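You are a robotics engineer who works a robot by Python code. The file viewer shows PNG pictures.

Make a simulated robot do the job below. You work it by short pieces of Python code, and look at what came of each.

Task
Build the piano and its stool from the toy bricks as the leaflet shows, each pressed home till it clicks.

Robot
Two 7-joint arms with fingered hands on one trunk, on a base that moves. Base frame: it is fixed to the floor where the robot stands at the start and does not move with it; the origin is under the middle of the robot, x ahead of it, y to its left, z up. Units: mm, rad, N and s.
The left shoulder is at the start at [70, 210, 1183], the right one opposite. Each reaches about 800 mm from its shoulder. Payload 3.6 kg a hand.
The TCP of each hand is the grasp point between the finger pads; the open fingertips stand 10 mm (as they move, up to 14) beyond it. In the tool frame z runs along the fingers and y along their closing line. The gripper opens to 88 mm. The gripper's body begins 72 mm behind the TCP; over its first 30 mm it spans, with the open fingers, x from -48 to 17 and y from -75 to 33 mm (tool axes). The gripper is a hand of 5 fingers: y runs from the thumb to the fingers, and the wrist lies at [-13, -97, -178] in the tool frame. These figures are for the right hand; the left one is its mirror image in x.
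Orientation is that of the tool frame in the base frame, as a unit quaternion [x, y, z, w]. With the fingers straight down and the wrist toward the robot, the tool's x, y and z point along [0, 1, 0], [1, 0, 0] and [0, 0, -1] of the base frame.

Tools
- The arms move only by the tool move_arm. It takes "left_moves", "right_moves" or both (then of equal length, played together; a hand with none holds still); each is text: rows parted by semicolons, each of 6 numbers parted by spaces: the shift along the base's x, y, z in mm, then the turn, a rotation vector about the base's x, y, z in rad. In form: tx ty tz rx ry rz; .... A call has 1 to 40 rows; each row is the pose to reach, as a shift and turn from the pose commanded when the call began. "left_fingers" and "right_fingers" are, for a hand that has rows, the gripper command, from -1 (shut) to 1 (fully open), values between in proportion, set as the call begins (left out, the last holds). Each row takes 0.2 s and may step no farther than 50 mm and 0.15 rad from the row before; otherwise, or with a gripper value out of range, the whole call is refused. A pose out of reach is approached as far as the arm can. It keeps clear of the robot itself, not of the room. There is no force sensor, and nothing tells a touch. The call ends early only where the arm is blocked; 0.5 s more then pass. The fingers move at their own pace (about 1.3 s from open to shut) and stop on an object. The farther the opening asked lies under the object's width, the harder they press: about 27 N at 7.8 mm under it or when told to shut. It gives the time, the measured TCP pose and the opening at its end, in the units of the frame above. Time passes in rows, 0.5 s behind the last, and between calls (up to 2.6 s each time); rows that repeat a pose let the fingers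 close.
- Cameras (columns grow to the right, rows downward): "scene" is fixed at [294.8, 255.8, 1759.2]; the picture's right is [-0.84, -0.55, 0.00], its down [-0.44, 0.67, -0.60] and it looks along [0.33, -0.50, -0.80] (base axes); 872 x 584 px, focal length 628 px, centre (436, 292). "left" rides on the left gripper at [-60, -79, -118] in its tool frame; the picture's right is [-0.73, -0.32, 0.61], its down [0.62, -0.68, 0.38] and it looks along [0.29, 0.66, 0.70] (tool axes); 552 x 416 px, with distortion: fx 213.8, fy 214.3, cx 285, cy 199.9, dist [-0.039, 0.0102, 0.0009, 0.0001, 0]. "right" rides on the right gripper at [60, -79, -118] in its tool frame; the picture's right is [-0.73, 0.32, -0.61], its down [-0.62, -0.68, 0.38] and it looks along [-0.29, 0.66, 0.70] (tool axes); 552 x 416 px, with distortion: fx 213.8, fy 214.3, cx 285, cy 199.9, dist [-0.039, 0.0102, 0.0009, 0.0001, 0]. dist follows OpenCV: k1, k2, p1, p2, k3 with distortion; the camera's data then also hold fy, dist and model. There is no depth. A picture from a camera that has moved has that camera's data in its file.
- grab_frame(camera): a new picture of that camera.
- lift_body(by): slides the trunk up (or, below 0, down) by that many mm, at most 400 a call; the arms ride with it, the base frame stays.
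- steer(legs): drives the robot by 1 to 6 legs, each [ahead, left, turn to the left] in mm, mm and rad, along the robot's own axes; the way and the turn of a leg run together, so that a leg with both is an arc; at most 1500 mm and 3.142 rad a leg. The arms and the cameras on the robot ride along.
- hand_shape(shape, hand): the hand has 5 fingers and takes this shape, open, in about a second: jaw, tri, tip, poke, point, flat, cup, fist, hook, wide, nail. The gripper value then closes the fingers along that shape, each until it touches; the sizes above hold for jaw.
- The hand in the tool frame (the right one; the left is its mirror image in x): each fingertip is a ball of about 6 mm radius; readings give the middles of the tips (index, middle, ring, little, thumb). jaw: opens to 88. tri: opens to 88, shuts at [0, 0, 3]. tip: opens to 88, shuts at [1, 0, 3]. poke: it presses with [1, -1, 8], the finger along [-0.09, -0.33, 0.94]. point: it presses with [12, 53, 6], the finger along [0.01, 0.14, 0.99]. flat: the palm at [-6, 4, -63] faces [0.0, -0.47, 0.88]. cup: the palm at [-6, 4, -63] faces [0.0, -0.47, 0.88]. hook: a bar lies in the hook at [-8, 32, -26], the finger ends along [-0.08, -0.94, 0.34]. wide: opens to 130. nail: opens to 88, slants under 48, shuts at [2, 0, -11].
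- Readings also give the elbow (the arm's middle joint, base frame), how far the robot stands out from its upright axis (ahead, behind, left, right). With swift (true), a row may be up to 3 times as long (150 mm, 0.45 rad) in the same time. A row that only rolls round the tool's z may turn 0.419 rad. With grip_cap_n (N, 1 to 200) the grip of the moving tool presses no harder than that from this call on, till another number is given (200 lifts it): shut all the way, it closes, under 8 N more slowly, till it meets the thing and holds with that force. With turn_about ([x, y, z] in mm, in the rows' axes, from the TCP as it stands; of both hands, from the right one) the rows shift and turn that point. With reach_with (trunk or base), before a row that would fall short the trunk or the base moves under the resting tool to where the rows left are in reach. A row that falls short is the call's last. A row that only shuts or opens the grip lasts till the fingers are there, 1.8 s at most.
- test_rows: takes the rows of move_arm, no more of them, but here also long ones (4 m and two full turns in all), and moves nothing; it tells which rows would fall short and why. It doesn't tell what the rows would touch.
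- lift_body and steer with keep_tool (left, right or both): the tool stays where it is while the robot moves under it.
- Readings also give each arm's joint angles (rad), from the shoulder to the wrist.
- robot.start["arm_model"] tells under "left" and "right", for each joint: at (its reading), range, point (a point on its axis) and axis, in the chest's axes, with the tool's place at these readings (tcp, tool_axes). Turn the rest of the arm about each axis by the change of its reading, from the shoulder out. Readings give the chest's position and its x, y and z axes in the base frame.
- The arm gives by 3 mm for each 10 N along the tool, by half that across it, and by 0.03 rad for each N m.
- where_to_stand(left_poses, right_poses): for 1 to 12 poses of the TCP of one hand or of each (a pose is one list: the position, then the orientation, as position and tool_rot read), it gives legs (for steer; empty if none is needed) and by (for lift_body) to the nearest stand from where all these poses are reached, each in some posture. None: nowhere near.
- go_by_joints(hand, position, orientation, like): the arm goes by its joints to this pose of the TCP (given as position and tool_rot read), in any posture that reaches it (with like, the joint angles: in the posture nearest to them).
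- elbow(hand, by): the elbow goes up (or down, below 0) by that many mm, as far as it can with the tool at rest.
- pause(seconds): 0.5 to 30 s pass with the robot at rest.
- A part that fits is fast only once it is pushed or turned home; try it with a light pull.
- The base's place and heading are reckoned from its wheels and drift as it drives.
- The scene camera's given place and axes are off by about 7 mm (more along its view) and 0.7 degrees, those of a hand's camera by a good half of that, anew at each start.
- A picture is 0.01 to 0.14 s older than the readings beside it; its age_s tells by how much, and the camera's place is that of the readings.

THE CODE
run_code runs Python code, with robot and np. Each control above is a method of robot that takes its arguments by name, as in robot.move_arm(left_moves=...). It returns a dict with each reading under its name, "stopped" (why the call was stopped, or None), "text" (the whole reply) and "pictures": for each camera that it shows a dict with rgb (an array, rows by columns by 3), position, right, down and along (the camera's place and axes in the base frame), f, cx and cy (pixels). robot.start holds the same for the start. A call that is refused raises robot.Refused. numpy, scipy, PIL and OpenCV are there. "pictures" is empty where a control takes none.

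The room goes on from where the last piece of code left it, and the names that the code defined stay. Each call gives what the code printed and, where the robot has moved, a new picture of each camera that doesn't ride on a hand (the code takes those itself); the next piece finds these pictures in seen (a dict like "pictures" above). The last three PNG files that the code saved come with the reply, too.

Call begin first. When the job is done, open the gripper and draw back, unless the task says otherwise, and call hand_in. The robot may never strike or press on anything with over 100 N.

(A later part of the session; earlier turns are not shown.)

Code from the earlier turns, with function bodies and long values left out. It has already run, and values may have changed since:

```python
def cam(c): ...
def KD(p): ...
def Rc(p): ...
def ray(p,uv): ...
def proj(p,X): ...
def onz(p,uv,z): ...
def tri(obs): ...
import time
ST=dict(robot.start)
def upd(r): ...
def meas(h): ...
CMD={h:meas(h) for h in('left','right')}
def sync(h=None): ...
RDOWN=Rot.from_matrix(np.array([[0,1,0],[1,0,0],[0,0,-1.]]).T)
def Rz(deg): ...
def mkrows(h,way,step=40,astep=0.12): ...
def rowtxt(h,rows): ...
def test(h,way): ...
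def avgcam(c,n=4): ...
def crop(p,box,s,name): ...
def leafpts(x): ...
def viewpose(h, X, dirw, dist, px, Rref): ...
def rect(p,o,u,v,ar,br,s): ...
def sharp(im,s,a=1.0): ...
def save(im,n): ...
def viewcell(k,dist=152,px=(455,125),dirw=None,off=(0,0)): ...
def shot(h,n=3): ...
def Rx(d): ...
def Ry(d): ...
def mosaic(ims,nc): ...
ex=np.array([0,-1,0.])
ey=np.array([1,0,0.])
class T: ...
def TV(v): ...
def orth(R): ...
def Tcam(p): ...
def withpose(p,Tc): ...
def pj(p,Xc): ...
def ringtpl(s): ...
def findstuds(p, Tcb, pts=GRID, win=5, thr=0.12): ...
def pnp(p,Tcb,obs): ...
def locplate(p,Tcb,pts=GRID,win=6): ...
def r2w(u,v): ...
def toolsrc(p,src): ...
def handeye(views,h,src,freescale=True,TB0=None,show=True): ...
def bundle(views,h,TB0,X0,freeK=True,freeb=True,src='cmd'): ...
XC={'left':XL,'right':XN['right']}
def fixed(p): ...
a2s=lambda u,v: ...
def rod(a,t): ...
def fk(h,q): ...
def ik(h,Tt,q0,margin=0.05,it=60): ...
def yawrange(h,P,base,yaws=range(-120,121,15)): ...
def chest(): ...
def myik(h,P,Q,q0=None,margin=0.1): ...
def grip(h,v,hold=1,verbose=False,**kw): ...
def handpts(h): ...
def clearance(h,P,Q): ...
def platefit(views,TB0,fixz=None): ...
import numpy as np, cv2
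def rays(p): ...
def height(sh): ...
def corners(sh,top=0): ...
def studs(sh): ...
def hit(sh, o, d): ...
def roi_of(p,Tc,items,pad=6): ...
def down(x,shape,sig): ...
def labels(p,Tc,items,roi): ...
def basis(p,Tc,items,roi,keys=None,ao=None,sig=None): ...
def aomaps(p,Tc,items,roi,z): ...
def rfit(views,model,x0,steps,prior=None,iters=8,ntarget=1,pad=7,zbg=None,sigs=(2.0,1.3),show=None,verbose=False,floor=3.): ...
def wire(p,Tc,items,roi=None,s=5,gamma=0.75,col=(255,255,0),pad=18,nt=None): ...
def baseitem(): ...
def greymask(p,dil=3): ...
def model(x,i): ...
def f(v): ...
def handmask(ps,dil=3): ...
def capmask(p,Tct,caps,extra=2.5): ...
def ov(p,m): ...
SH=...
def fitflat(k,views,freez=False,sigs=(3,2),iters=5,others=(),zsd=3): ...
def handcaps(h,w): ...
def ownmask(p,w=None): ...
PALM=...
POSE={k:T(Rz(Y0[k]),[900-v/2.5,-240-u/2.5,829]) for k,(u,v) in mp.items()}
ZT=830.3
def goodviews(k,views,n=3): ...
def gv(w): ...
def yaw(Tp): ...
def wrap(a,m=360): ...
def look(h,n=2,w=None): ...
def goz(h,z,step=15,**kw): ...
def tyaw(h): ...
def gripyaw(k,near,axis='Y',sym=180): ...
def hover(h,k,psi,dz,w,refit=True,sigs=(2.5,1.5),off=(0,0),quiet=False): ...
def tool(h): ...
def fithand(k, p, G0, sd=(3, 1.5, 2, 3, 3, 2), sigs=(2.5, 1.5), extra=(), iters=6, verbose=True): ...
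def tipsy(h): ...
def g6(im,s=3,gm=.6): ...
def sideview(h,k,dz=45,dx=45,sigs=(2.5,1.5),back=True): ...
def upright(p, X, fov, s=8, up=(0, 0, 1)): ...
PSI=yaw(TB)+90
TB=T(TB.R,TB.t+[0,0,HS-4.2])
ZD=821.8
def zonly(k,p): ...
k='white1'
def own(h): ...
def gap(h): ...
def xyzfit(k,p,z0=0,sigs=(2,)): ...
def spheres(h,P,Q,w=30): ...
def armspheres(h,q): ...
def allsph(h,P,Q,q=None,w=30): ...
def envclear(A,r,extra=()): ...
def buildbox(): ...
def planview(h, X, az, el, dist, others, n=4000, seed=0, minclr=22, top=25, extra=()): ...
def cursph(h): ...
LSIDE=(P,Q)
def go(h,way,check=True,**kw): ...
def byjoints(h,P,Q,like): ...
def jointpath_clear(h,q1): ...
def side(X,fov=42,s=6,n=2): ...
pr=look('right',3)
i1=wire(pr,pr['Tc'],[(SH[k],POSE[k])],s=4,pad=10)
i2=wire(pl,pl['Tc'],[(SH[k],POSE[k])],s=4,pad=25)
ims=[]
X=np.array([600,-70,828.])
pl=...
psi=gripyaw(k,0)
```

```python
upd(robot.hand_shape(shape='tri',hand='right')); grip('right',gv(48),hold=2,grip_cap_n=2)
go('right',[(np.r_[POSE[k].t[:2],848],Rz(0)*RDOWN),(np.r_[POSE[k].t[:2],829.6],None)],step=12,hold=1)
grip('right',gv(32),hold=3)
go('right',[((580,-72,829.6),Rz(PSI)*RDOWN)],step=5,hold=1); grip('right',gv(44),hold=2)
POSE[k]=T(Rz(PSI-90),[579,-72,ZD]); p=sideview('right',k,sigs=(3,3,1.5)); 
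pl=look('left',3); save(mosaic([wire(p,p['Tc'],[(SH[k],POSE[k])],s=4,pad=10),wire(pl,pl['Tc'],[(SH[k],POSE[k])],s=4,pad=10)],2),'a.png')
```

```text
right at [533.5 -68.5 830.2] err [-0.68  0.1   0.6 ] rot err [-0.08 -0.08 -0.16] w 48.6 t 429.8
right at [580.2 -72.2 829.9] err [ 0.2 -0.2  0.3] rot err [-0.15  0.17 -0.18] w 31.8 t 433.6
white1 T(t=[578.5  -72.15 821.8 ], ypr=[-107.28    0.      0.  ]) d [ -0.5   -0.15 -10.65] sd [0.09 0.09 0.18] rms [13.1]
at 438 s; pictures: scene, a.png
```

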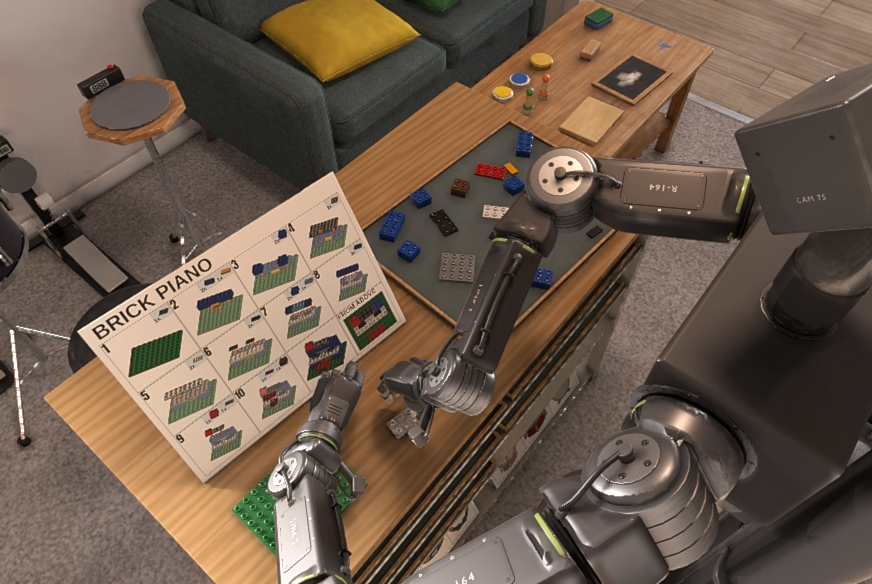

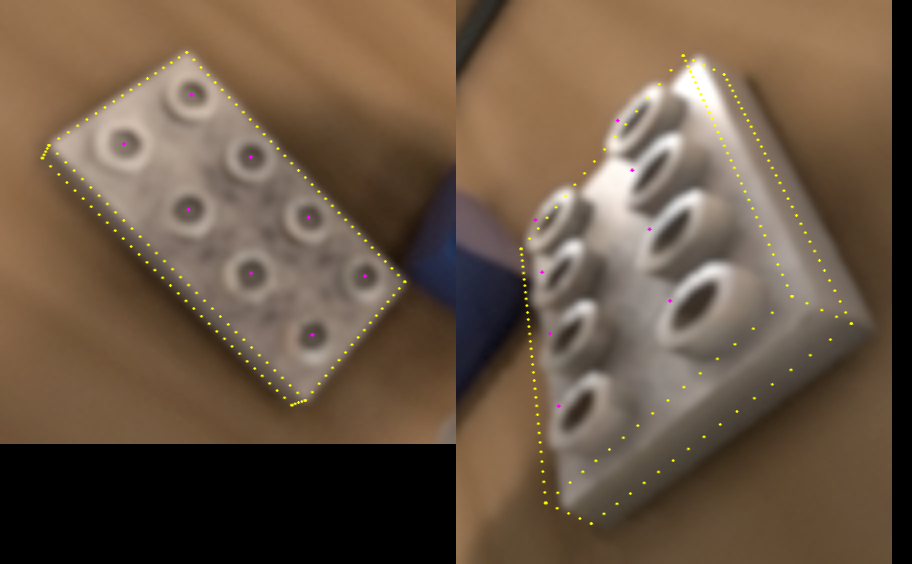

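```python
upd(robot.hand_shape(shape='nail',hand='right')); grip('right',gv(43),hold=2,grip_cap_n=2)
psi=gripyaw(k,0); go('right',[(np.r_[POSE[k].t[:2],845],Rz(psi)*RDOWN),(np.r_[POSE[k].t[:2],820],None)],step=12,verbose=False)
X=np.r_[POSE[k].t[:2],828.]
goz('right',814.2,step=3,hold=1); ims=[side(X,36,7)]
grip('right',gv(28),hold=4,grip_cap_n=2); print(tipsy('right')); ims.append(side(X,36,7))
goz('right',822,step=3,hold=1); print(tipsy('right')); ims.append(side(X,36,7))
save(mosaic(ims,3),'a.png')
```

```text
right at [578.1 -71.6 814.9] err [-0.4   0.55  0.7 ] rot err [-0.07  0.09  0.04] w 42.9 t 443.5
w 29.2 idx [  1.4  19.8 -11.1] mid [ -6.8  -2.8 -43.4] th [  1.9 -21.7 -11.2]
right at [577.7 -72.1 823. ] err [-0.8   0.05  1.  ] rot err [-0.07  0.09  0.04] w 28.1 t 446.5
w 28.1 idx [ 1.5 19.2 -9.7] mid [ -7.3  -2.6 -41.7] th [  1.9 -21.7 -11.2]
at 447 s; pictures: scene, a.png
```

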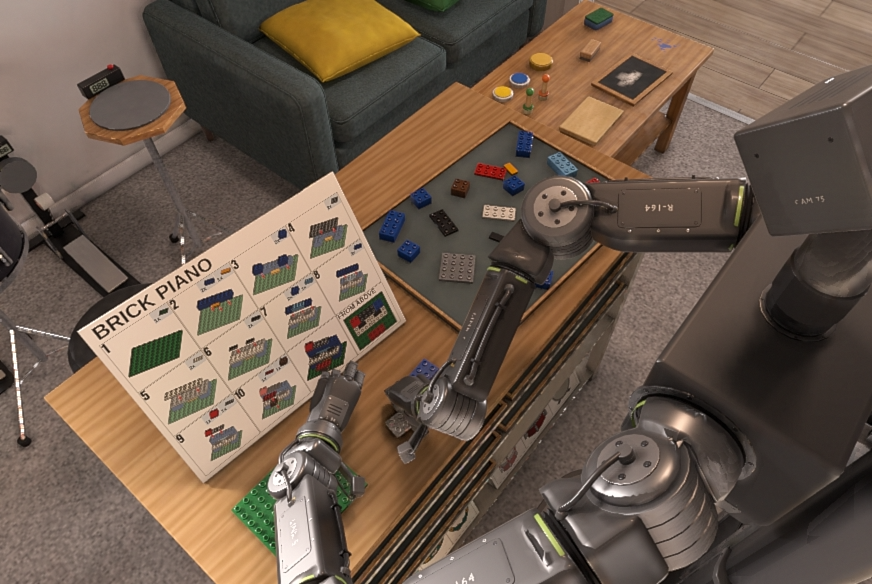

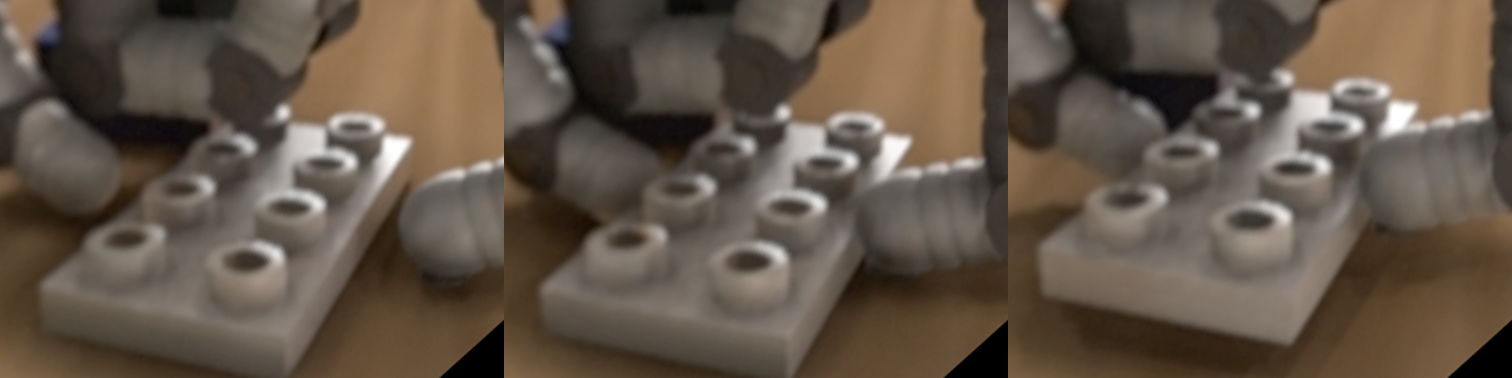

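```python
def handcaps_nail(h,w):
    sx=1 if h=='right' else -1; y=w/2+6.3; C=[]
    t=np.array([1*sx,-y,-11]); ip=np.array([0,-y-21,-17]); mc=np.array([0,-0.5*y-32,-45]); C+=[(t,6.8,ip,8.5),(ip,8.5,mc,13),(mc,13,(0,-32,-58),13)]
    t=np.array([1*sx,y,-11]); d=np.array([3*sx,y+14,-18]); e=np.array([6*sx,0.7*y+30,-33]); C+=[(t,6.5,d,7),(d,7,e,8),(e,8,(10*sx,30,-60),10)]
    C+=[((-7*sx,-3,-39),6.5,(-7*sx,3,-26),7),((-7*sx,3,-26),7,(-7*sx,22,-27),8),((-7*sx,22,-27),8,(-8*sx,30,-60),9)]
    return C
def ownmask(p,w=None):
    h=p['name']; w=p['w'] if w is None else w
    m=capmask(p,XC[h],(handcaps_nail if ST[h+'_shape']=='nail' else handcaps)(h,w)).astype(np.uint8)
    cv2.fillPoly(m,[np.array(PALM[h],np.int32)],1); return m>0
def othermask(p,h,extra=2.5):
    # the other hand h, as seen in picture p
    caps=(handcaps_nail if ST[h+'_shape']=='nail' else handcaps)(h,ST[h+'_grip_width'])
    return capmask(p,tool(h).inv()*p['Tc'],caps,extra)
ims=[side(X,36,7)]
upd(robot.pause(seconds=6)); ims.append(side(X,36,7))
P0=CMD['right'][0].copy(); go('right',[(P0+[0,0,30],None),(P0+[0,-20,30],None),(P0+[0,0,30],None),(P0,None)],step=15,hold=1); print(tipsy('right'))
pl=look('left',3); ims.append(g6(upright(pl,X,36,7),1,.7)); save(mosaic(ims,3),'a.png')
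pr=look('right',3); save(np.hstack([g6(ov(pr,pr['mask'])[150:350,200:400],3),g6(ov(pl,othermask(pl,'right'))[0:200,352:552],3)]),'b.png')
```

```text
right at [578.1 -71.9 823. ] err [-0.4   0.25  1.  ] rot err [-0.07  0.09  0.04] w 28.1 t 454.8
w 28.1 idx [ 1.5 19.2 -9.7] mid [ -7.3  -2.6 -41.7] th [  1.9 -21.7 -11.2]
at 455 s; pictures: scene, a.png, b.png
```

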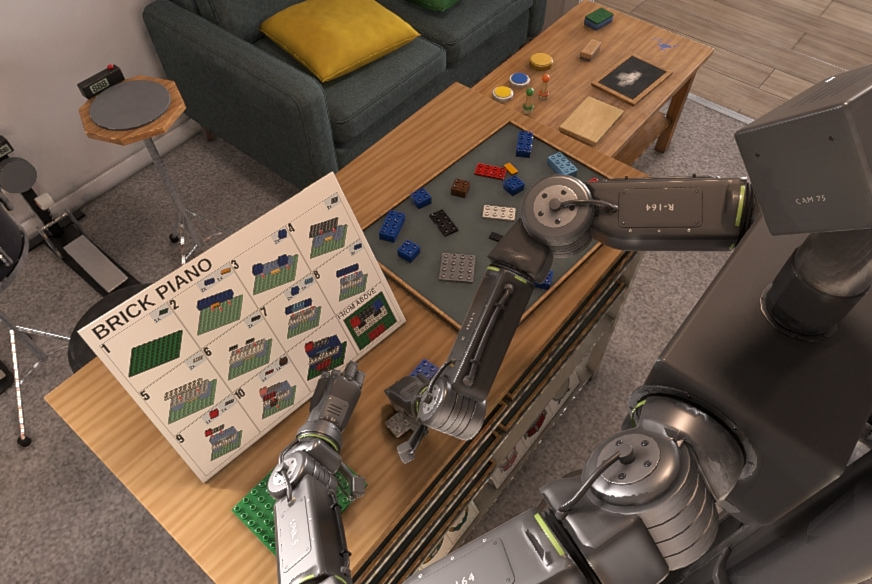

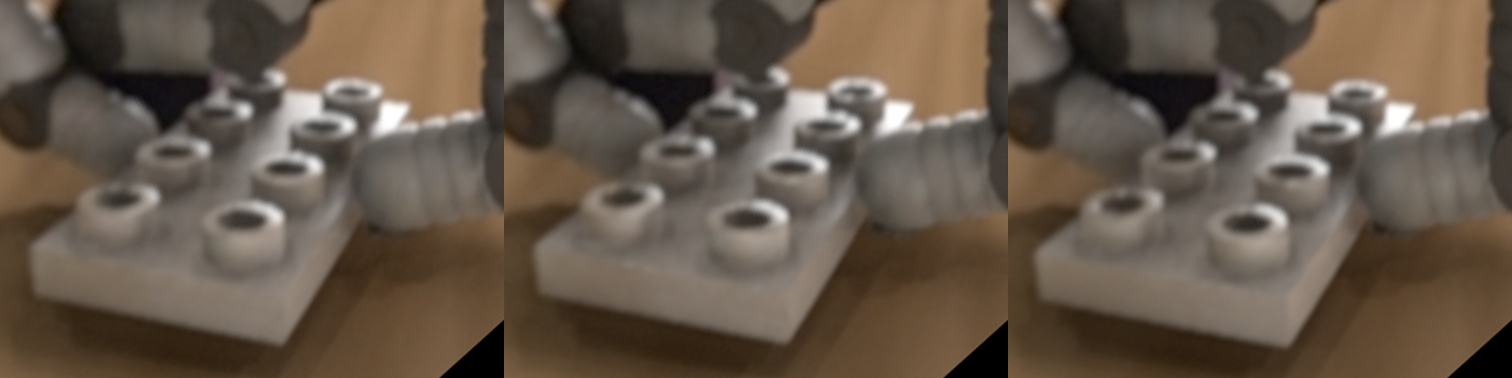

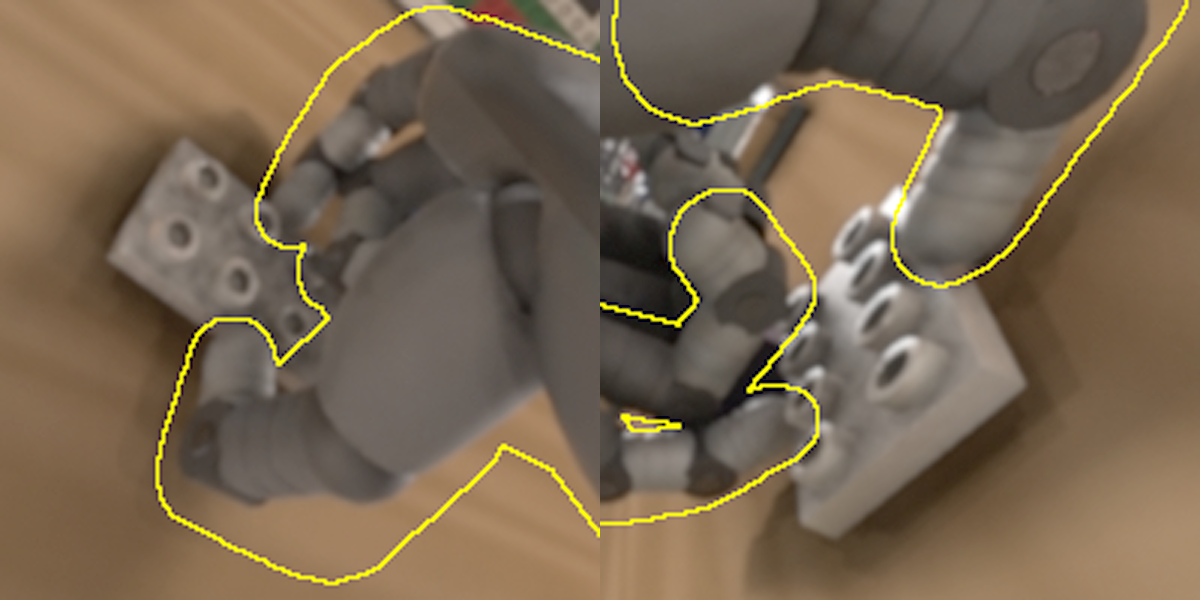

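```python
def okik(h,P,psi,m=0.08): return myik(h,P,Rz(psi)*RDOWN,margin=m) is not None
for x in(660,620,580,540):
    print(x,' '.join(f"{y}:"+''.join(c if all(okik(h,(x,y,z),ps) for z in(815,870)) else '.' for h,ps,c in(('left',PSI,'L'),('left',PSI-90,'l'),('right',PSI,'R'),('right',PSI+90,'r'))) for y in(0,-50,-100,-150,-200)))
```

```text
660 0:Ll.. -50:Ll.r -100:LlRr -150:LlRr -200:LlRr
620 0:Ll.r -50:LlRr -100:LlRr -150:LlRr -200:LlRr
580 0:Ll.r -50:Ll.r -100:LlRr -150:LlRr -200:LlRr
540 0:.l.r -50:.l.r -100:LlRr -150:LlRr -200:LlRr
at 455 s; pictures: none, as the robot has not moved
```

```python
ZN=814.7   # TCP height at which the nails meet the table
def setdown_nail(h,k,xy,psi,wopen,z0=ZN):
    goz(h,max(CMD[h][0][2],865),step=10,verbose=False)
    go(h,[(np.r_[xy,CMD[h][0][2]],Rz(psi)*RDOWN),(np.r_[xy,z0+12],None)],step=15,astep=0.07,verbose=False)
    goz(h,z0+1.5,step=4,hold=1,verbose=False); grip(h,gv(wopen),hold=3); goz(h,z0+45,step=8,verbose=False)
setdown_nail('right',k,(537,-190),PSI,43); POSE[k]=T(Rz(PSI-90),[537,-190,ZD])
upd(robot.hand_shape(shape='tri',hand='right')); grip('right',gv(30),hold=1)
p=sideview('right',k,dz=55,dx=35,sigs=(3,3,1.5),back=False)
go('right',[((580,-300,920),RDOWN),((700,-600,910),Rz(-25)*RDOWN),((735,-705,880),Rz(-25)*RDOWN)],hold=2)
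p=look('right',3); POSE['orange']=T(Rz(-25.6),[719.7,-662.7,ZT]); fitflat('orange',[p],sigs=(3,1.5),others=('red',)); fitflat('red',[p],sigs=(3,1.5),others=('orange',))
im=rect(withpose(p,p['Tc']),np.array([0,0,836.]),ex,ey,(580,760),(640,800),5); save(g6(im,1,.7),'a.png')
```

```text
white1 T(t=[ 537.46 -189.43  821.8 ], ypr=[-96.01   0.     0.  ]) d [0.46 0.57 0.62] sd [0.09 0.08 0.2 ] rms [12.0]
right at [ 734.6 -704.6  880.4] err [-0.4  0.4  0.4] rot err [-0.25 -0.03  0.09] w 30.5 t 471.8
orange T(t=[ 721.92 -663.38  830.3 ], ypr=[-25.46   0.     0.  ]) d [ 2.22 -0.68  0.14] sd [0.06 0.06 0.26] rms [3.4]
red T(t=[ 754.01 -633.09  830.3 ], ypr=[17.01  0.    0.  ]) d [-1.   -0.4  -0.13] sd [0.05 0.05 0.11] rms [7.1]
at 472 s; pictures: scene, a.png
```

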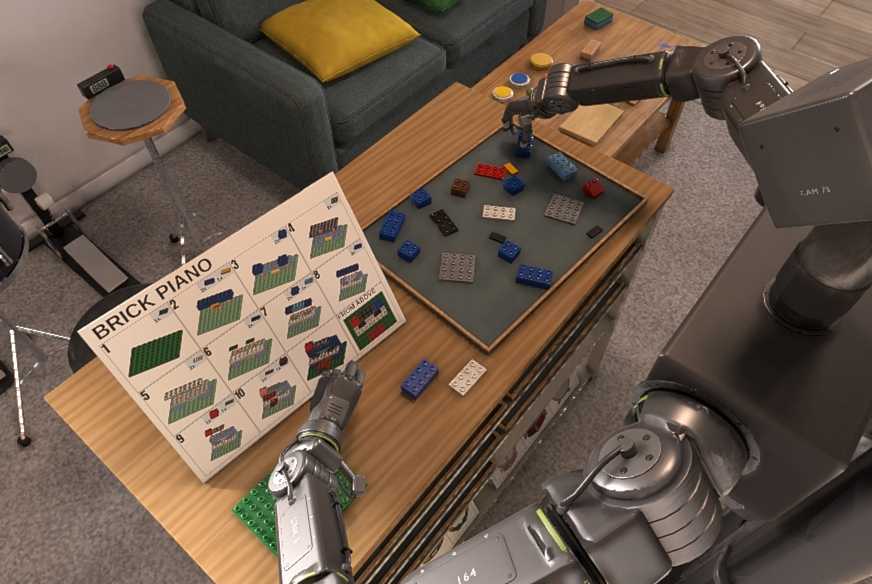

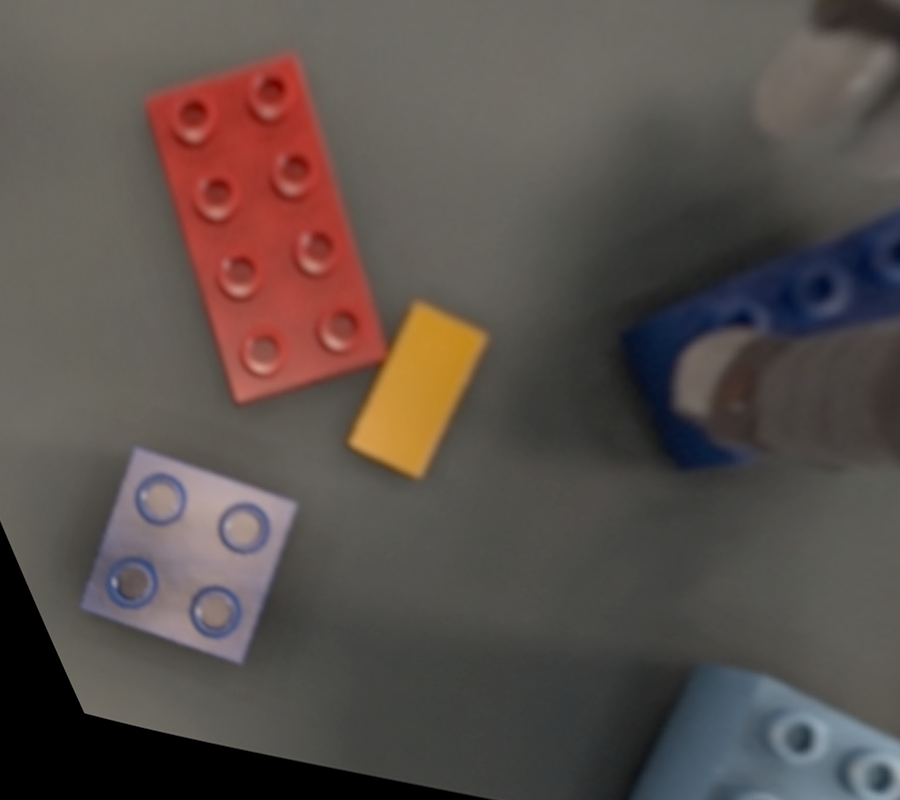

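```python
ZNT=822.9  # the same for the tray
def picknail(h,k,psi,width,z0,cap=2,under=3.7,wopen=None,lift=10,refit=True,off=(0,0)):
    if ST[h+'_shape']!='nail': upd(robot.hand_shape(shape='nail',hand=h))
    grip(h,gv(wopen or width+11),hold=2,grip_cap_n=cap)
    P=POSE[k].t[:2]+Rz(psi).apply([off[1],off[0],0])[:2]; zc=max(CMD[h][0][2],z0+40)
    go(h,[(np.r_[CMD[h][0][:2],zc],None),(np.r_[P,zc],Rz(psi)*RDOWN),(np.r_[P,z0+14],None)],step=25,hold=2,verbose=False)
    p=look(h); y0=yaw(POSE[k])
    if refit: fitflat(k,[p],sigs=(2,1.2)); psi+=wrap(yaw(POSE[k])-y0)
    ims=[wire(p,p['Tc'],[(SH[k],POSE[k])],roi=RO[h],s=3,gamma=.7)]
    P=POSE[k].t[:2]+Rz(psi).apply([off[1],off[0],0])[:2]
    go(h,[(np.r_[P,z0+8],Rz(psi)*RDOWN),(np.r_[P,z0-0.6],None)],step=4,hold=1); GH[h]=T(t=[0,0,-0.6])*tool(h).inv()*POSE[k]
    grip(h,gv(width-under),hold=4,grip_cap_n=cap); print(tipsy(h)); p=look(h); ims.append(wire(p,p['Tc'],[(SH[k],tool(h)*GH[h])],roi=RO[h],s=3,gamma=.7))
    goz(h,z0+lift,step=3,hold=1,verbose=False); print(tipsy(h)); p=look(h); ims.append(wire(p,p['Tc'],[(SH[k],tool(h)*GH[h])],roi=RO[h],s=3,gamma=.7))
    return ims
RO={'right':(215,165,375,325),'left':(210,160,370,320)}; GH={}
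k='orange'; ims=picknail('right',k,gripyaw(k,-25,'X'),31.7,ZNT,cap=1.2,wopen=41); save(np.hstack(ims),'a.png')
```

```text
orange T(t=[ 722.83 -664.57  830.3 ], ypr=[-25.06   0.     0.  ]) d [ 0.91 -1.2   0.4 ] sd [0.14 0.12 0.54] rms [5.6]
right at [ 723.1 -664.   822.9] err [0.27 0.57 0.6 ] rot err [-0.19 -0.12 -0.  ] w 41.9 t 478.0
w 30.9 idx [  1.8  18.8 -11.1] mid [ -7.6  -3.1 -41.3] th [  1.9 -23.1 -13. ]
w 28.8 idx [  1.3  19.7 -11.4] mid [ -7.7  -3.6 -39.4] th [  0.6 -21.6 -12.2]
at 481 s; pictures: scene, a.png
```

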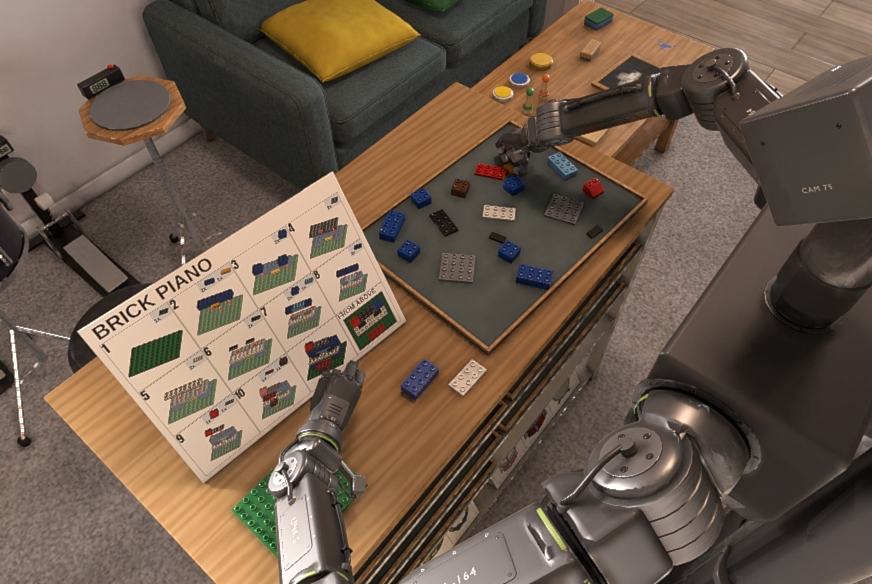

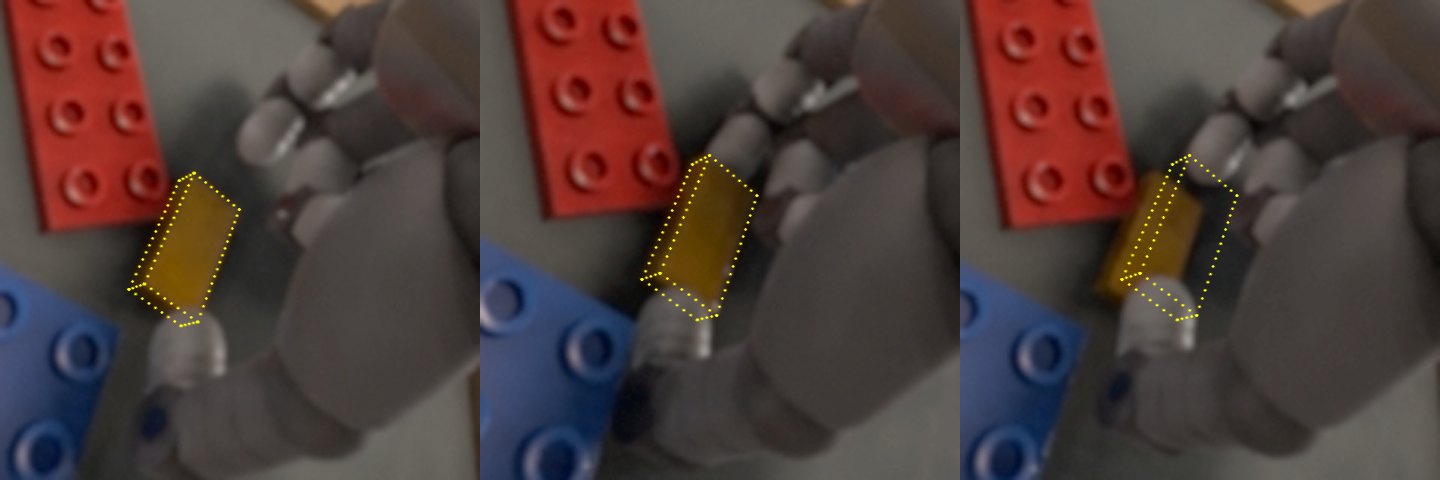

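```python
ims=picknail('right',k,gripyaw(k,-25,'X'),31.7,ZNT,cap=2,under=5.5,wopen=41); save(np.hstack(ims),'a.png')
```

```text
orange T(t=[ 722.14 -663.76  830.3 ], ypr=[-22.31   0.     0.  ]) d [-0.68  0.81  2.75] sd [0.15 0.14 0.6 ] rms [6.0]
right at [ 721.8 -663.2  824.6] err [-0.34  0.56  2.3 ] rot err [-0.16  0.03 -0.12] w 42.7 t 484.5
w 27.5 idx [  1.8  18.6 -11.9] mid [ -7.7  -2.6 -43.1] th [  1.  -20.9 -12.5]
w 26.6 idx [  1.7  18.  -10.3] mid [ -8.2  -3.3 -41.9] th [  1.  -20.9 -12.5]
at 488 s; pictures: scene, a.png
```

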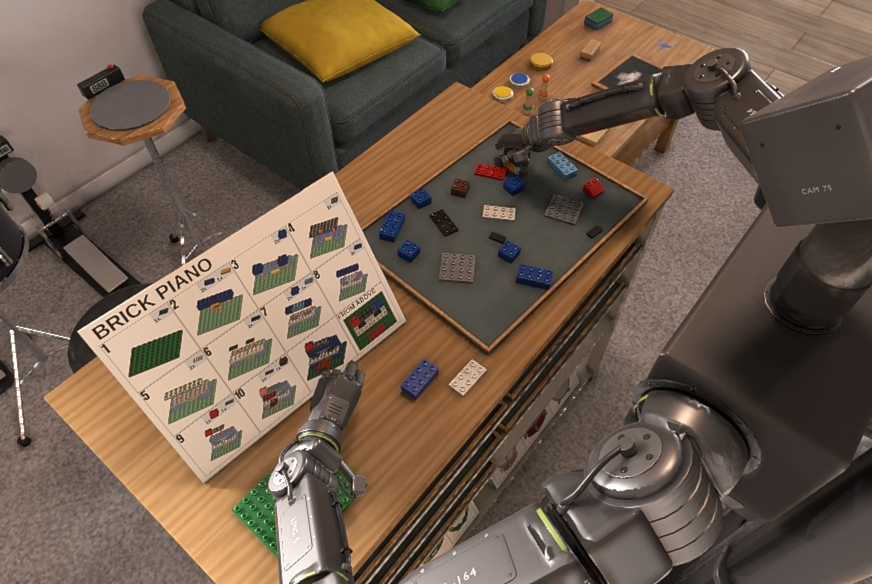

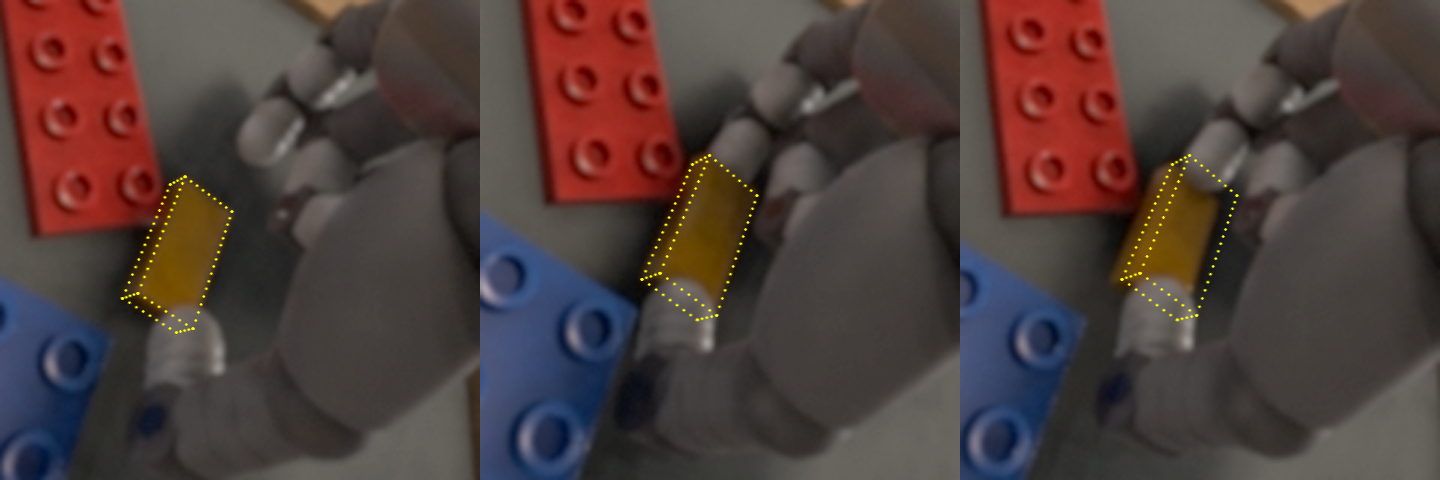

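```python
ims=[]
for z in(838,848):
    goz('right',z,step=3,hold=1,verbose=False); p=look('right'); ims.append(wire(p,p['Tc'],[(SH[k],tool('right')*GH['right'])],roi=RO['right'],s=4,gamma=.6)); print(tipsy('right'))
save(np.hstack(ims),'a.png')
```

```text
w 26.5 idx [  1.3  17.7 -10.7] mid [ -7.8  -2.6 -41. ] th [  1.  -20.9 -12.5]
w 26.4 idx [  1.3  17.7 -10.7] mid [ -7.8  -2.6 -41. ] th [  1.  -20.9 -12.5]
at 490 s; pictures: scene, a.png
```

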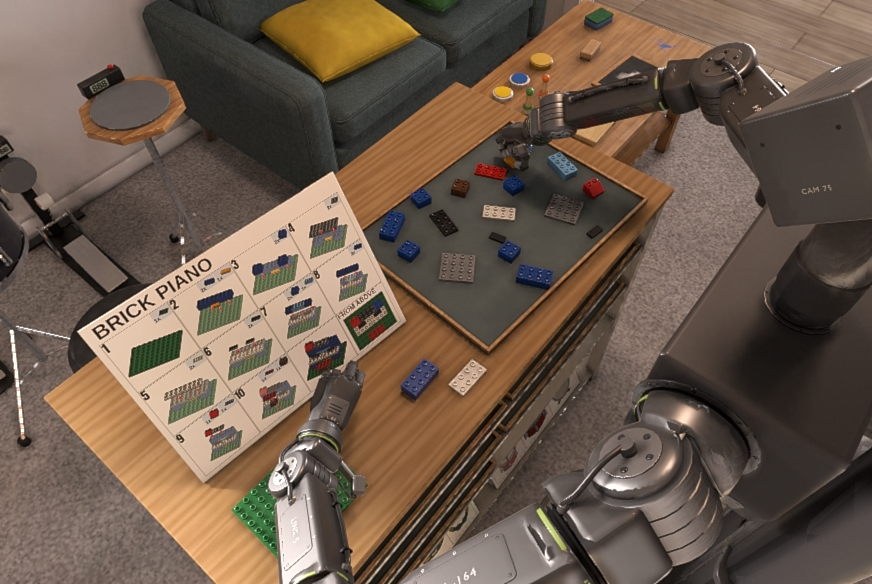

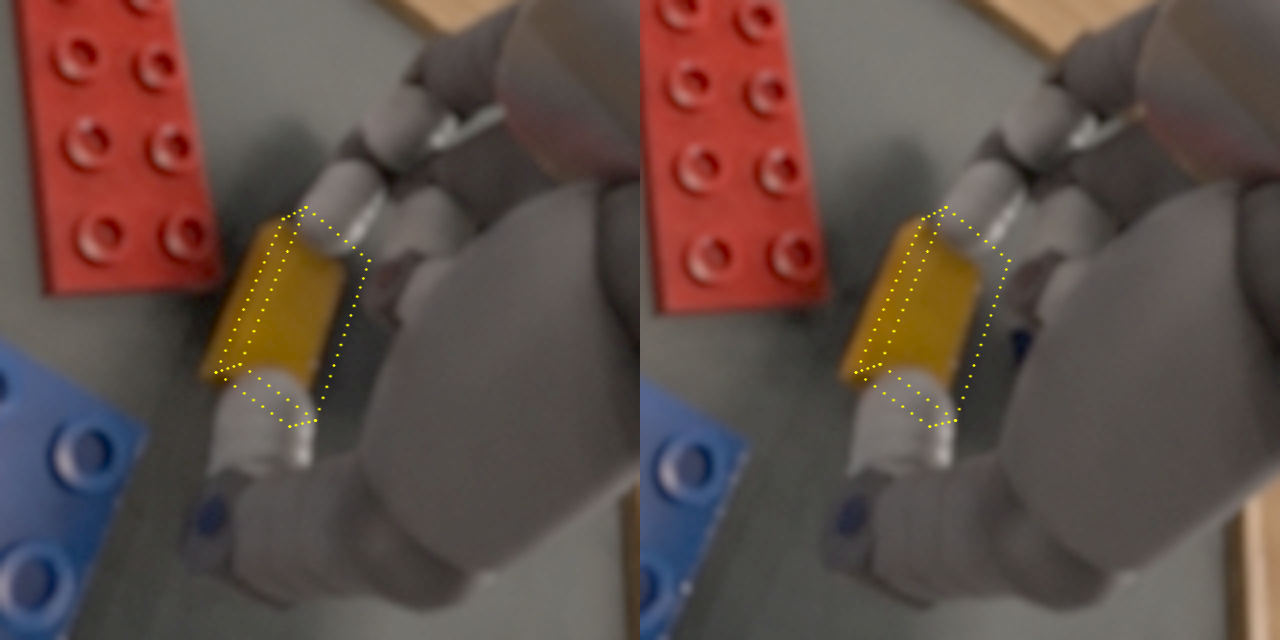

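```python
def handclear(h,P,Q):
    o='right' if h=='left' else 'left'; B,s=cursph(o); A,r=spheres(h,P,Q,w=60); return round((np.linalg.norm(A[:,None]-B[None],axis=2)-r[:,None]-s[None]).min())
print([handclear('right',np.array([578,-80,z]),Rz(PSI+90)*RDOWN) for z in(815,840,880)])
goz('right',880,step=6,verbose=False)
go('right',[((640,-480,880),Rz(10)*RDOWN),((590,-300,880),Rz(60)*RDOWN),((578,-150,880),Rz(PSI+90)*RDOWN),((578,-80,875),None),((578,-80,835),None)],step=14,astep=0.06,hold=1)
X=np.array([578,-78,830.]); p=look('right'); save(mosaic([side(X,36,8),g6(p['rgb'][180:310,230:360],3.3)],2),'a.png')
```

```text
[22, 9, 2]
right at [577.5 -81.  836. ] err [-0.5 -1.   1. ] rot err [ 0.01  0.11 -0.02] w 26.1 t 503.5
at 503 s; pictures: scene, a.png
```

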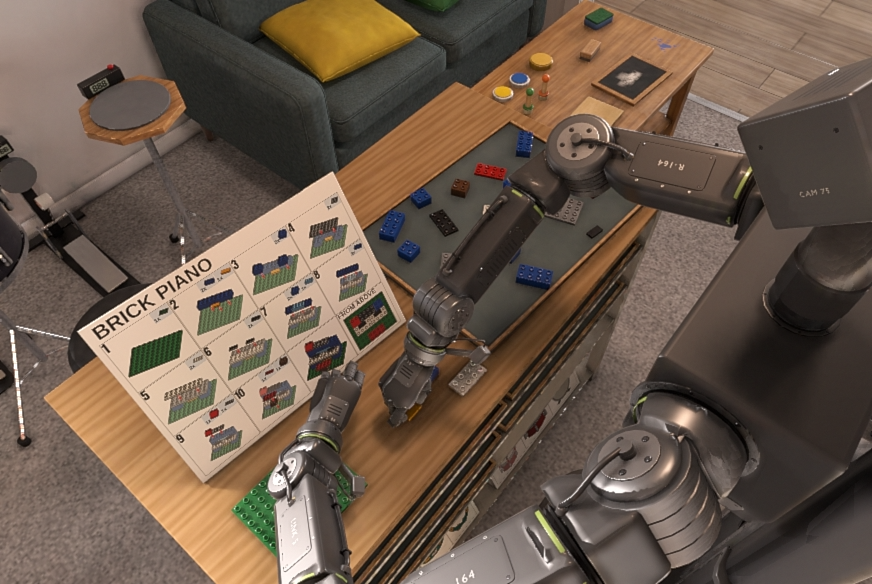

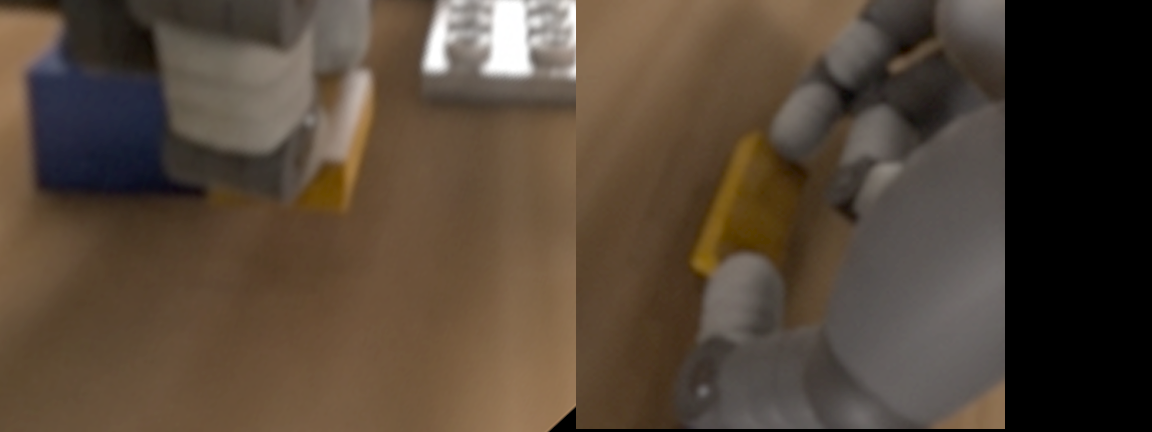

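```python
go('right',[((570,-84,835),None),((570,-84,ZN+3.5),None)],step=4,hold=1,verbose=False)
grip('right',gv(41),hold=3); i1=own('right'); goz('right',840,step=5,verbose=False)
go('right',[((575,-130,870),None),((590,-180,900),Rz(20)*RDOWN)],step=25,verbose=False)
POSE[k]=T(Rz(PSI-90),[569,-84,ZD])
P,Q=LSIDE; go('left',[(P+[0,20,15],Q),((670,60,920),Q),((620,190,1020),Q)],step=30,verbose=False)
P1,Q1=np.array([600,190,1000.]),Rz(-20)*RDOWN; q=myik('left',P1,Q1,q0=np.array([1.88,1.58,-2.18,2.12,1.2,-0.81,0.5])); c_=jointpath_clear('left',q); print(q,c_)
if c_.min()>50: byjoints('left',P1,Q1,q)
upd(robot.hand_shape(shape='tri',hand='right')); grip('right',gv(20))
go('right',[((590,-120,875),Rz(20)*RDOWN)],hold=2,verbose=False); p=look('right'); fitflat(k,[p],sigs=(3,3,1.5))
save(mosaic([g6(i1,3),wire(p,p['Tc'],[(SH[k],POSE[k])],s=4,pad=30)],2),'a.png')
```

```text
[ 2.01  1.82 -2.03  2.05  1.45 -0.95  0.02] [152.8 279.1]
left at [ 600.3  190.1 1000.3] [1.731, 1.806, -1.759, 2.061, 1.511, -0.913, 0.021] None
orange T(t=[571.   -86.36 821.8 ], ypr=[-95.26   0.     0.  ]) d [ 2.   -2.36  1.37] sd [0.1  0.08 0.37] rms [2.7]
at 522 s; pictures: scene, a.png
```

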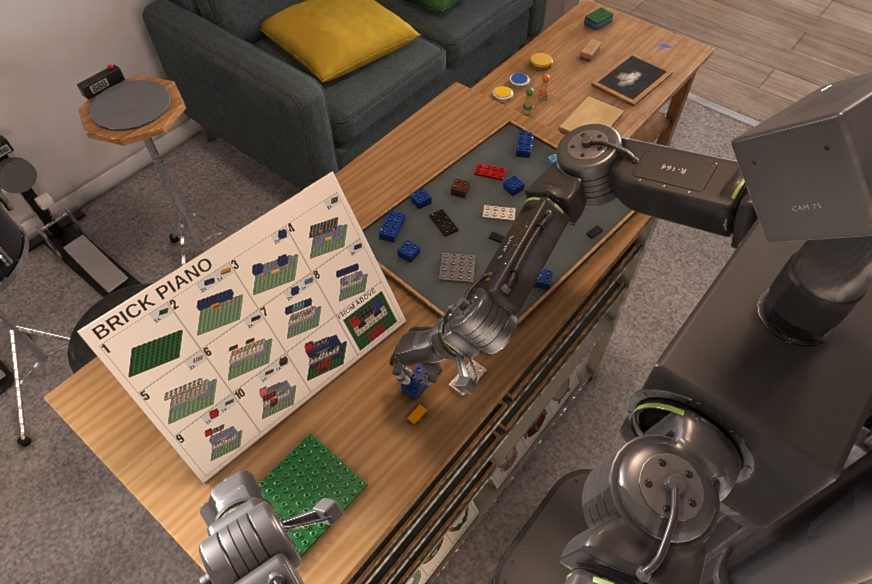

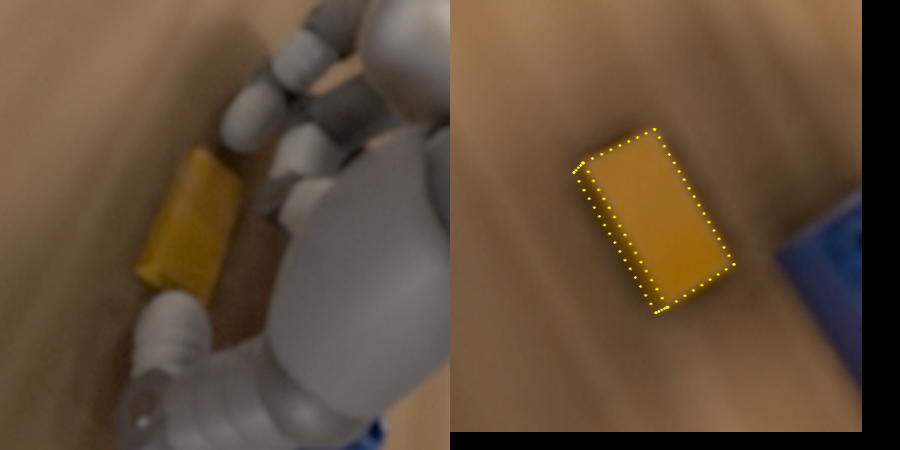

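```python
def leftsph(Pb,psi=None):
    P=TB(Pb); Q=Rz(PSI if psi is None else psi)*RDOWN; return allsph('left',P,Q,myik('left',P,Q),w=45)
oth=[leftsph((80,72,z)) for z in(-5,30)]+[leftsph((112,96,z)) for z in(10,50)]
X=TB((85,76,8)); t0=time.time()
stg=[(T(t=[580,-130,ZD]),np.array([90,100,25.]))]
for az,el in(((-108,-88),(18,32)),((-125,-108),(18,32))):
    vv=planview('right',X,az,el,(130,260),oth,n=15000,minclr=15,extra=stg)
    for c in vv: print(round(c[0]),c[1],c[2].as_matrix()[:,1:].T.ravel(),c[3],c[4])
    if az[0]==-108: vv1=vv
print(time.time()-t0,ST['right_joint angles'])
```

```text
121 [747.14  35.21 955.48] [-0.26  0.81  0.53  0.72  0.53 -0.45] (-93, 26, 208, 76, 74) [ 0.88 -0.25 -1.03  0.84 -1.03  0.34  0.84]
127 [749.04  12.51 938.09] [ 0.    0.8   0.6   0.67  0.44 -0.6 ] (-98, 26, 215, 71, 92) [ 1.02 -0.12 -1.39  0.98 -0.72  0.02  1.13]
131 [726.97 -16.99 931.19] [ 0.05  0.76  0.64  0.79  0.36 -0.49] (-107, 18, 220, 85, 74) [ 1.09  0.01 -1.69  1.23 -1.03 -0.44  1.59]
100 [727.29  26.27 881.47] [ 0.48  0.55  0.68  0.63  0.32 -0.71] (-121, 26, 157, 78, 148) [ 1.06 -0.24 -1.77  0.96 -0.6  -0.57  1.73]
106 [732.05  32.96 888.76] [ 0.34  0.52  0.78  0.59  0.53 -0.61] (-113, 21, 166, 72, 172) [ 0.83 -0.24 -1.33  0.82 -1.82 -0.23  2.48]
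106 [715.69  27.65 881.43] [ 0.57  0.36  0.73  0.58  0.45 -0.68] (-125, 27, 163, 77, 208) [ 0.96 -0.2  -1.67  1.   -0.77 -0.59  1.97]
14.615577936172485 [1.351, 0.103, -1.808, 1.784, 0.642, -1.234, 1.461]
at 522 s; pictures: none, as the robot has not moved
```

```python
res=[]
for seed in range(6):
    for c in planview('right',X,(-116,-96),(20,34),(140,240),oth,n=8000,minclr=17,extra=stg,seed=seed+1):
        if c[4][5]<-0.3 and c[4][1]>-0.2: res.append(c)
res.sort(key=lambda c:c[0])
for c in res[:6]:
    P,Q=c[1:3]; print(round(c[0]),c[1],c[2].as_matrix()[:,1:].T.ravel(),c[3],c[4],test('right',[((600,-130,930),Rz(20)*RDOWN),(P+[-50,-70,30],Q),(P,Q)]).split('\n')[0][:150])
```

```text
109 [731.28   7.13 880.71] [ 0.43  0.58  0.69  0.62  0.36 -0.7 ] (-114, 21, 176, 77, 119) [ 1.02 -0.15 -1.67  1.02 -0.72 -0.47  1.71] every row is in reach
111 [739.85  -2.15 900.56] [ 0.33  0.74  0.59  0.69  0.25 -0.68] (-109, 24, 189, 79, 72) [ 1.16 -0.13 -1.79  1.09 -0.5  -0.5   1.45] every row is in reach
112 [720.37  10.87 946.16] [ 0.11  0.83  0.54  0.84  0.21 -0.49] (-114, 26, 196, 70, 71) [ 1.3  -0.15 -1.94  1.25 -0.55 -0.7   1.36] every row is in reach
112 [732.89  -0.65 910.67] [ 0.34  0.75  0.57  0.7   0.2  -0.68] (-113, 27, 191, 77, 78) [ 1.23 -0.14 -1.86  1.16 -0.37 -0.6   1.4 ] every row is in reach
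114 [726.49  10.38 914.31] [ 0.22  0.75  0.62  0.76  0.26 -0.59] (-114, 23, 185, 86, 93) [ 1.17 -0.14 -1.84  1.14 -0.65 -0.59  1.51] every row is in reach
114 [730.59   0.73 889.08] [ 0.38  0.75  0.54  0.69  0.16 -0.7 ] (-115, 22, 180, 113, 69) [ 1.21 -0.18 -1.89  1.1  -0.34 -0.62  1.4 ] every row is in reach
at 522 s; pictures: scene
```

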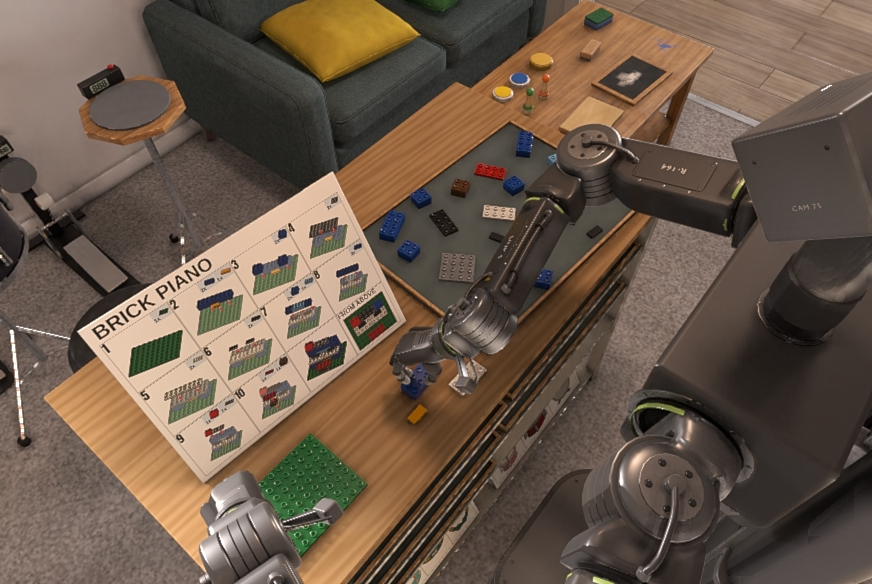

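```python
ROBS=res[4][1:3]; RWAIT=(np.array([600,-310,930.]),Rz(10)*RDOWN)
go('right',[((590,-130,920),None),RWAIT],verbose=False)
upd(robot.hand_shape(shape='nail',hand='left')); grip('left',gv(27),hold=1,grip_cap_n=2)
go('left',[((590,0,920),Rz(PSI)*RDOWN),((571,-86,850),None)],hold=2)
p=look('left'); fitflat(k,[p],sigs=(3,3,1.5))
go('left',[(np.r_[POSE[k].t[:2],824],Rz(gripyaw(k,0))*RDOWN)],step=12,hold=2); p=look('left'); fitflat(k,[p],sigs=(1.5,))
go('left',[(np.r_[POSE[k].t[:2],820],None)],step=12,hold=1,verbose=False)
for z in(817.5,816,814.5,813,811.5):
    goz('left',z,hold=1,verbose=False); p=look('left'); s=zonly(k,p); print(z,'meas',p['tcp'][2],'apparent floor shift',round(s,2))
    if p['tcp'][2]-z>2: break
save(wire(p,p['Tc'],[(SH[k],POSE[k])],roi=RO['left'],s=4,gamma=.7),'a.png')
```

```text
left at [572.1 -85.  848.5] err [ 1.1  1.  -1.5] rot err [ 0.09  0.08 -0.34] w 27.9 t 530.0
orange T(t=[569.4  -86.05 821.8 ], ypr=[-95.32   0.     0.  ]) d [-1.6   0.31 -0.06] sd [0.13 0.25 0.59] rms [3.5]
left at [569.1 -86.  824.1] err [-0.3   0.05  0.1 ] rot err [0.02 0.32 0.05] w 27.9 t 531.0
orange T(t=[569.8  -84.81 821.8 ], ypr=[-95.49   0.     0.  ]) d [ 0.41  1.24 -0.17] sd [0.23 0.24 0.87] rms [6.0]
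817.5 meas 816.8 apparent floor shift -0.84
816 meas 816.4 apparent floor shift -0.4
814.5 meas 816.0 apparent floor shift -2.12
813 meas 815.7 apparent floor shift -2.99
at 534 s; pictures: scene, a.png
```

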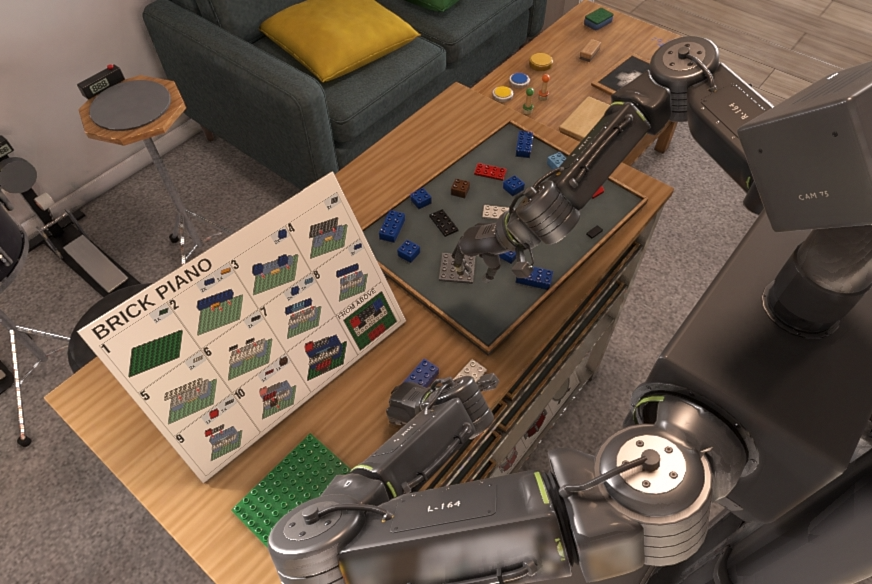

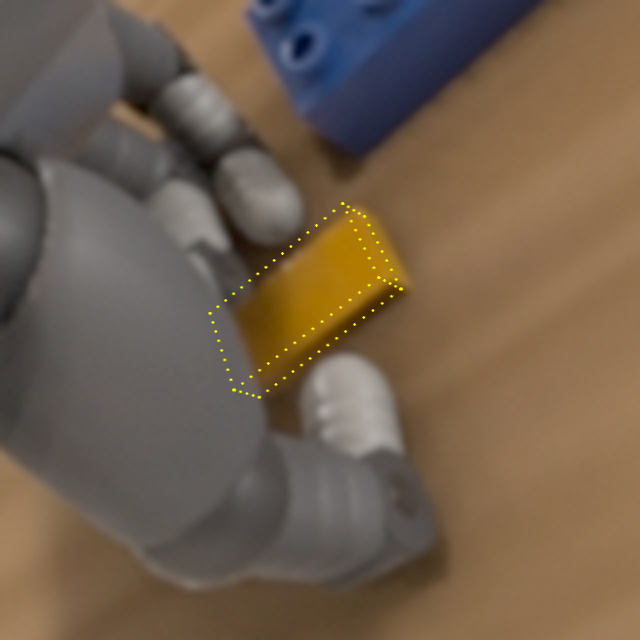

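```python
ZNL=815.9
off=CMD['left'][1].apply([1.5,0,0])
goz('left',818,verbose=False); go('left',[(np.r_[(POSE[k].t+off)[:2],818],None),(np.r_[(POSE[k].t+off)[:2],ZNL-0.5],None)],step=3,hold=1,verbose=False)
GH['left']=T(t=[0,0,-0.5])*tool('left').inv()*POSE[k]; ims=[]
def ownwire(h,k,s=3,gm=.7):
    p=look(h); return wire(p,p['Tc'],[(SH[k],tool(h)*GH[h])],roi=RO[h],s=s,gamma=gm)
grip('left',gv(10.5),hold=4,grip_cap_n=2); print(tipsy('left')); ims.append(ownwire('left',k))
for z in(824,836):
    goz('left',z,step=3,hold=1,verbose=False); print(tipsy('left')); ims.append(ownwire('left',k))
save(np.hstack(ims),'a.png')
```

```text
w 12.4 idx [-1.9 11.3 -9.8] mid [  6.9  -3.  -41.5] th [ -1.6 -13.5 -12.2]
w 11.0 idx [-2.  10.1 -9.9] mid [  6.9  -3.  -41.5] th [ -1.8 -13.6 -11.4]
w 10.9 idx [ -2.8  10.  -10.4] mid [  6.5  -3.7 -40.7] th [ -2.6 -15.  -10.8]
at 541 s; pictures: scene, a.png
```

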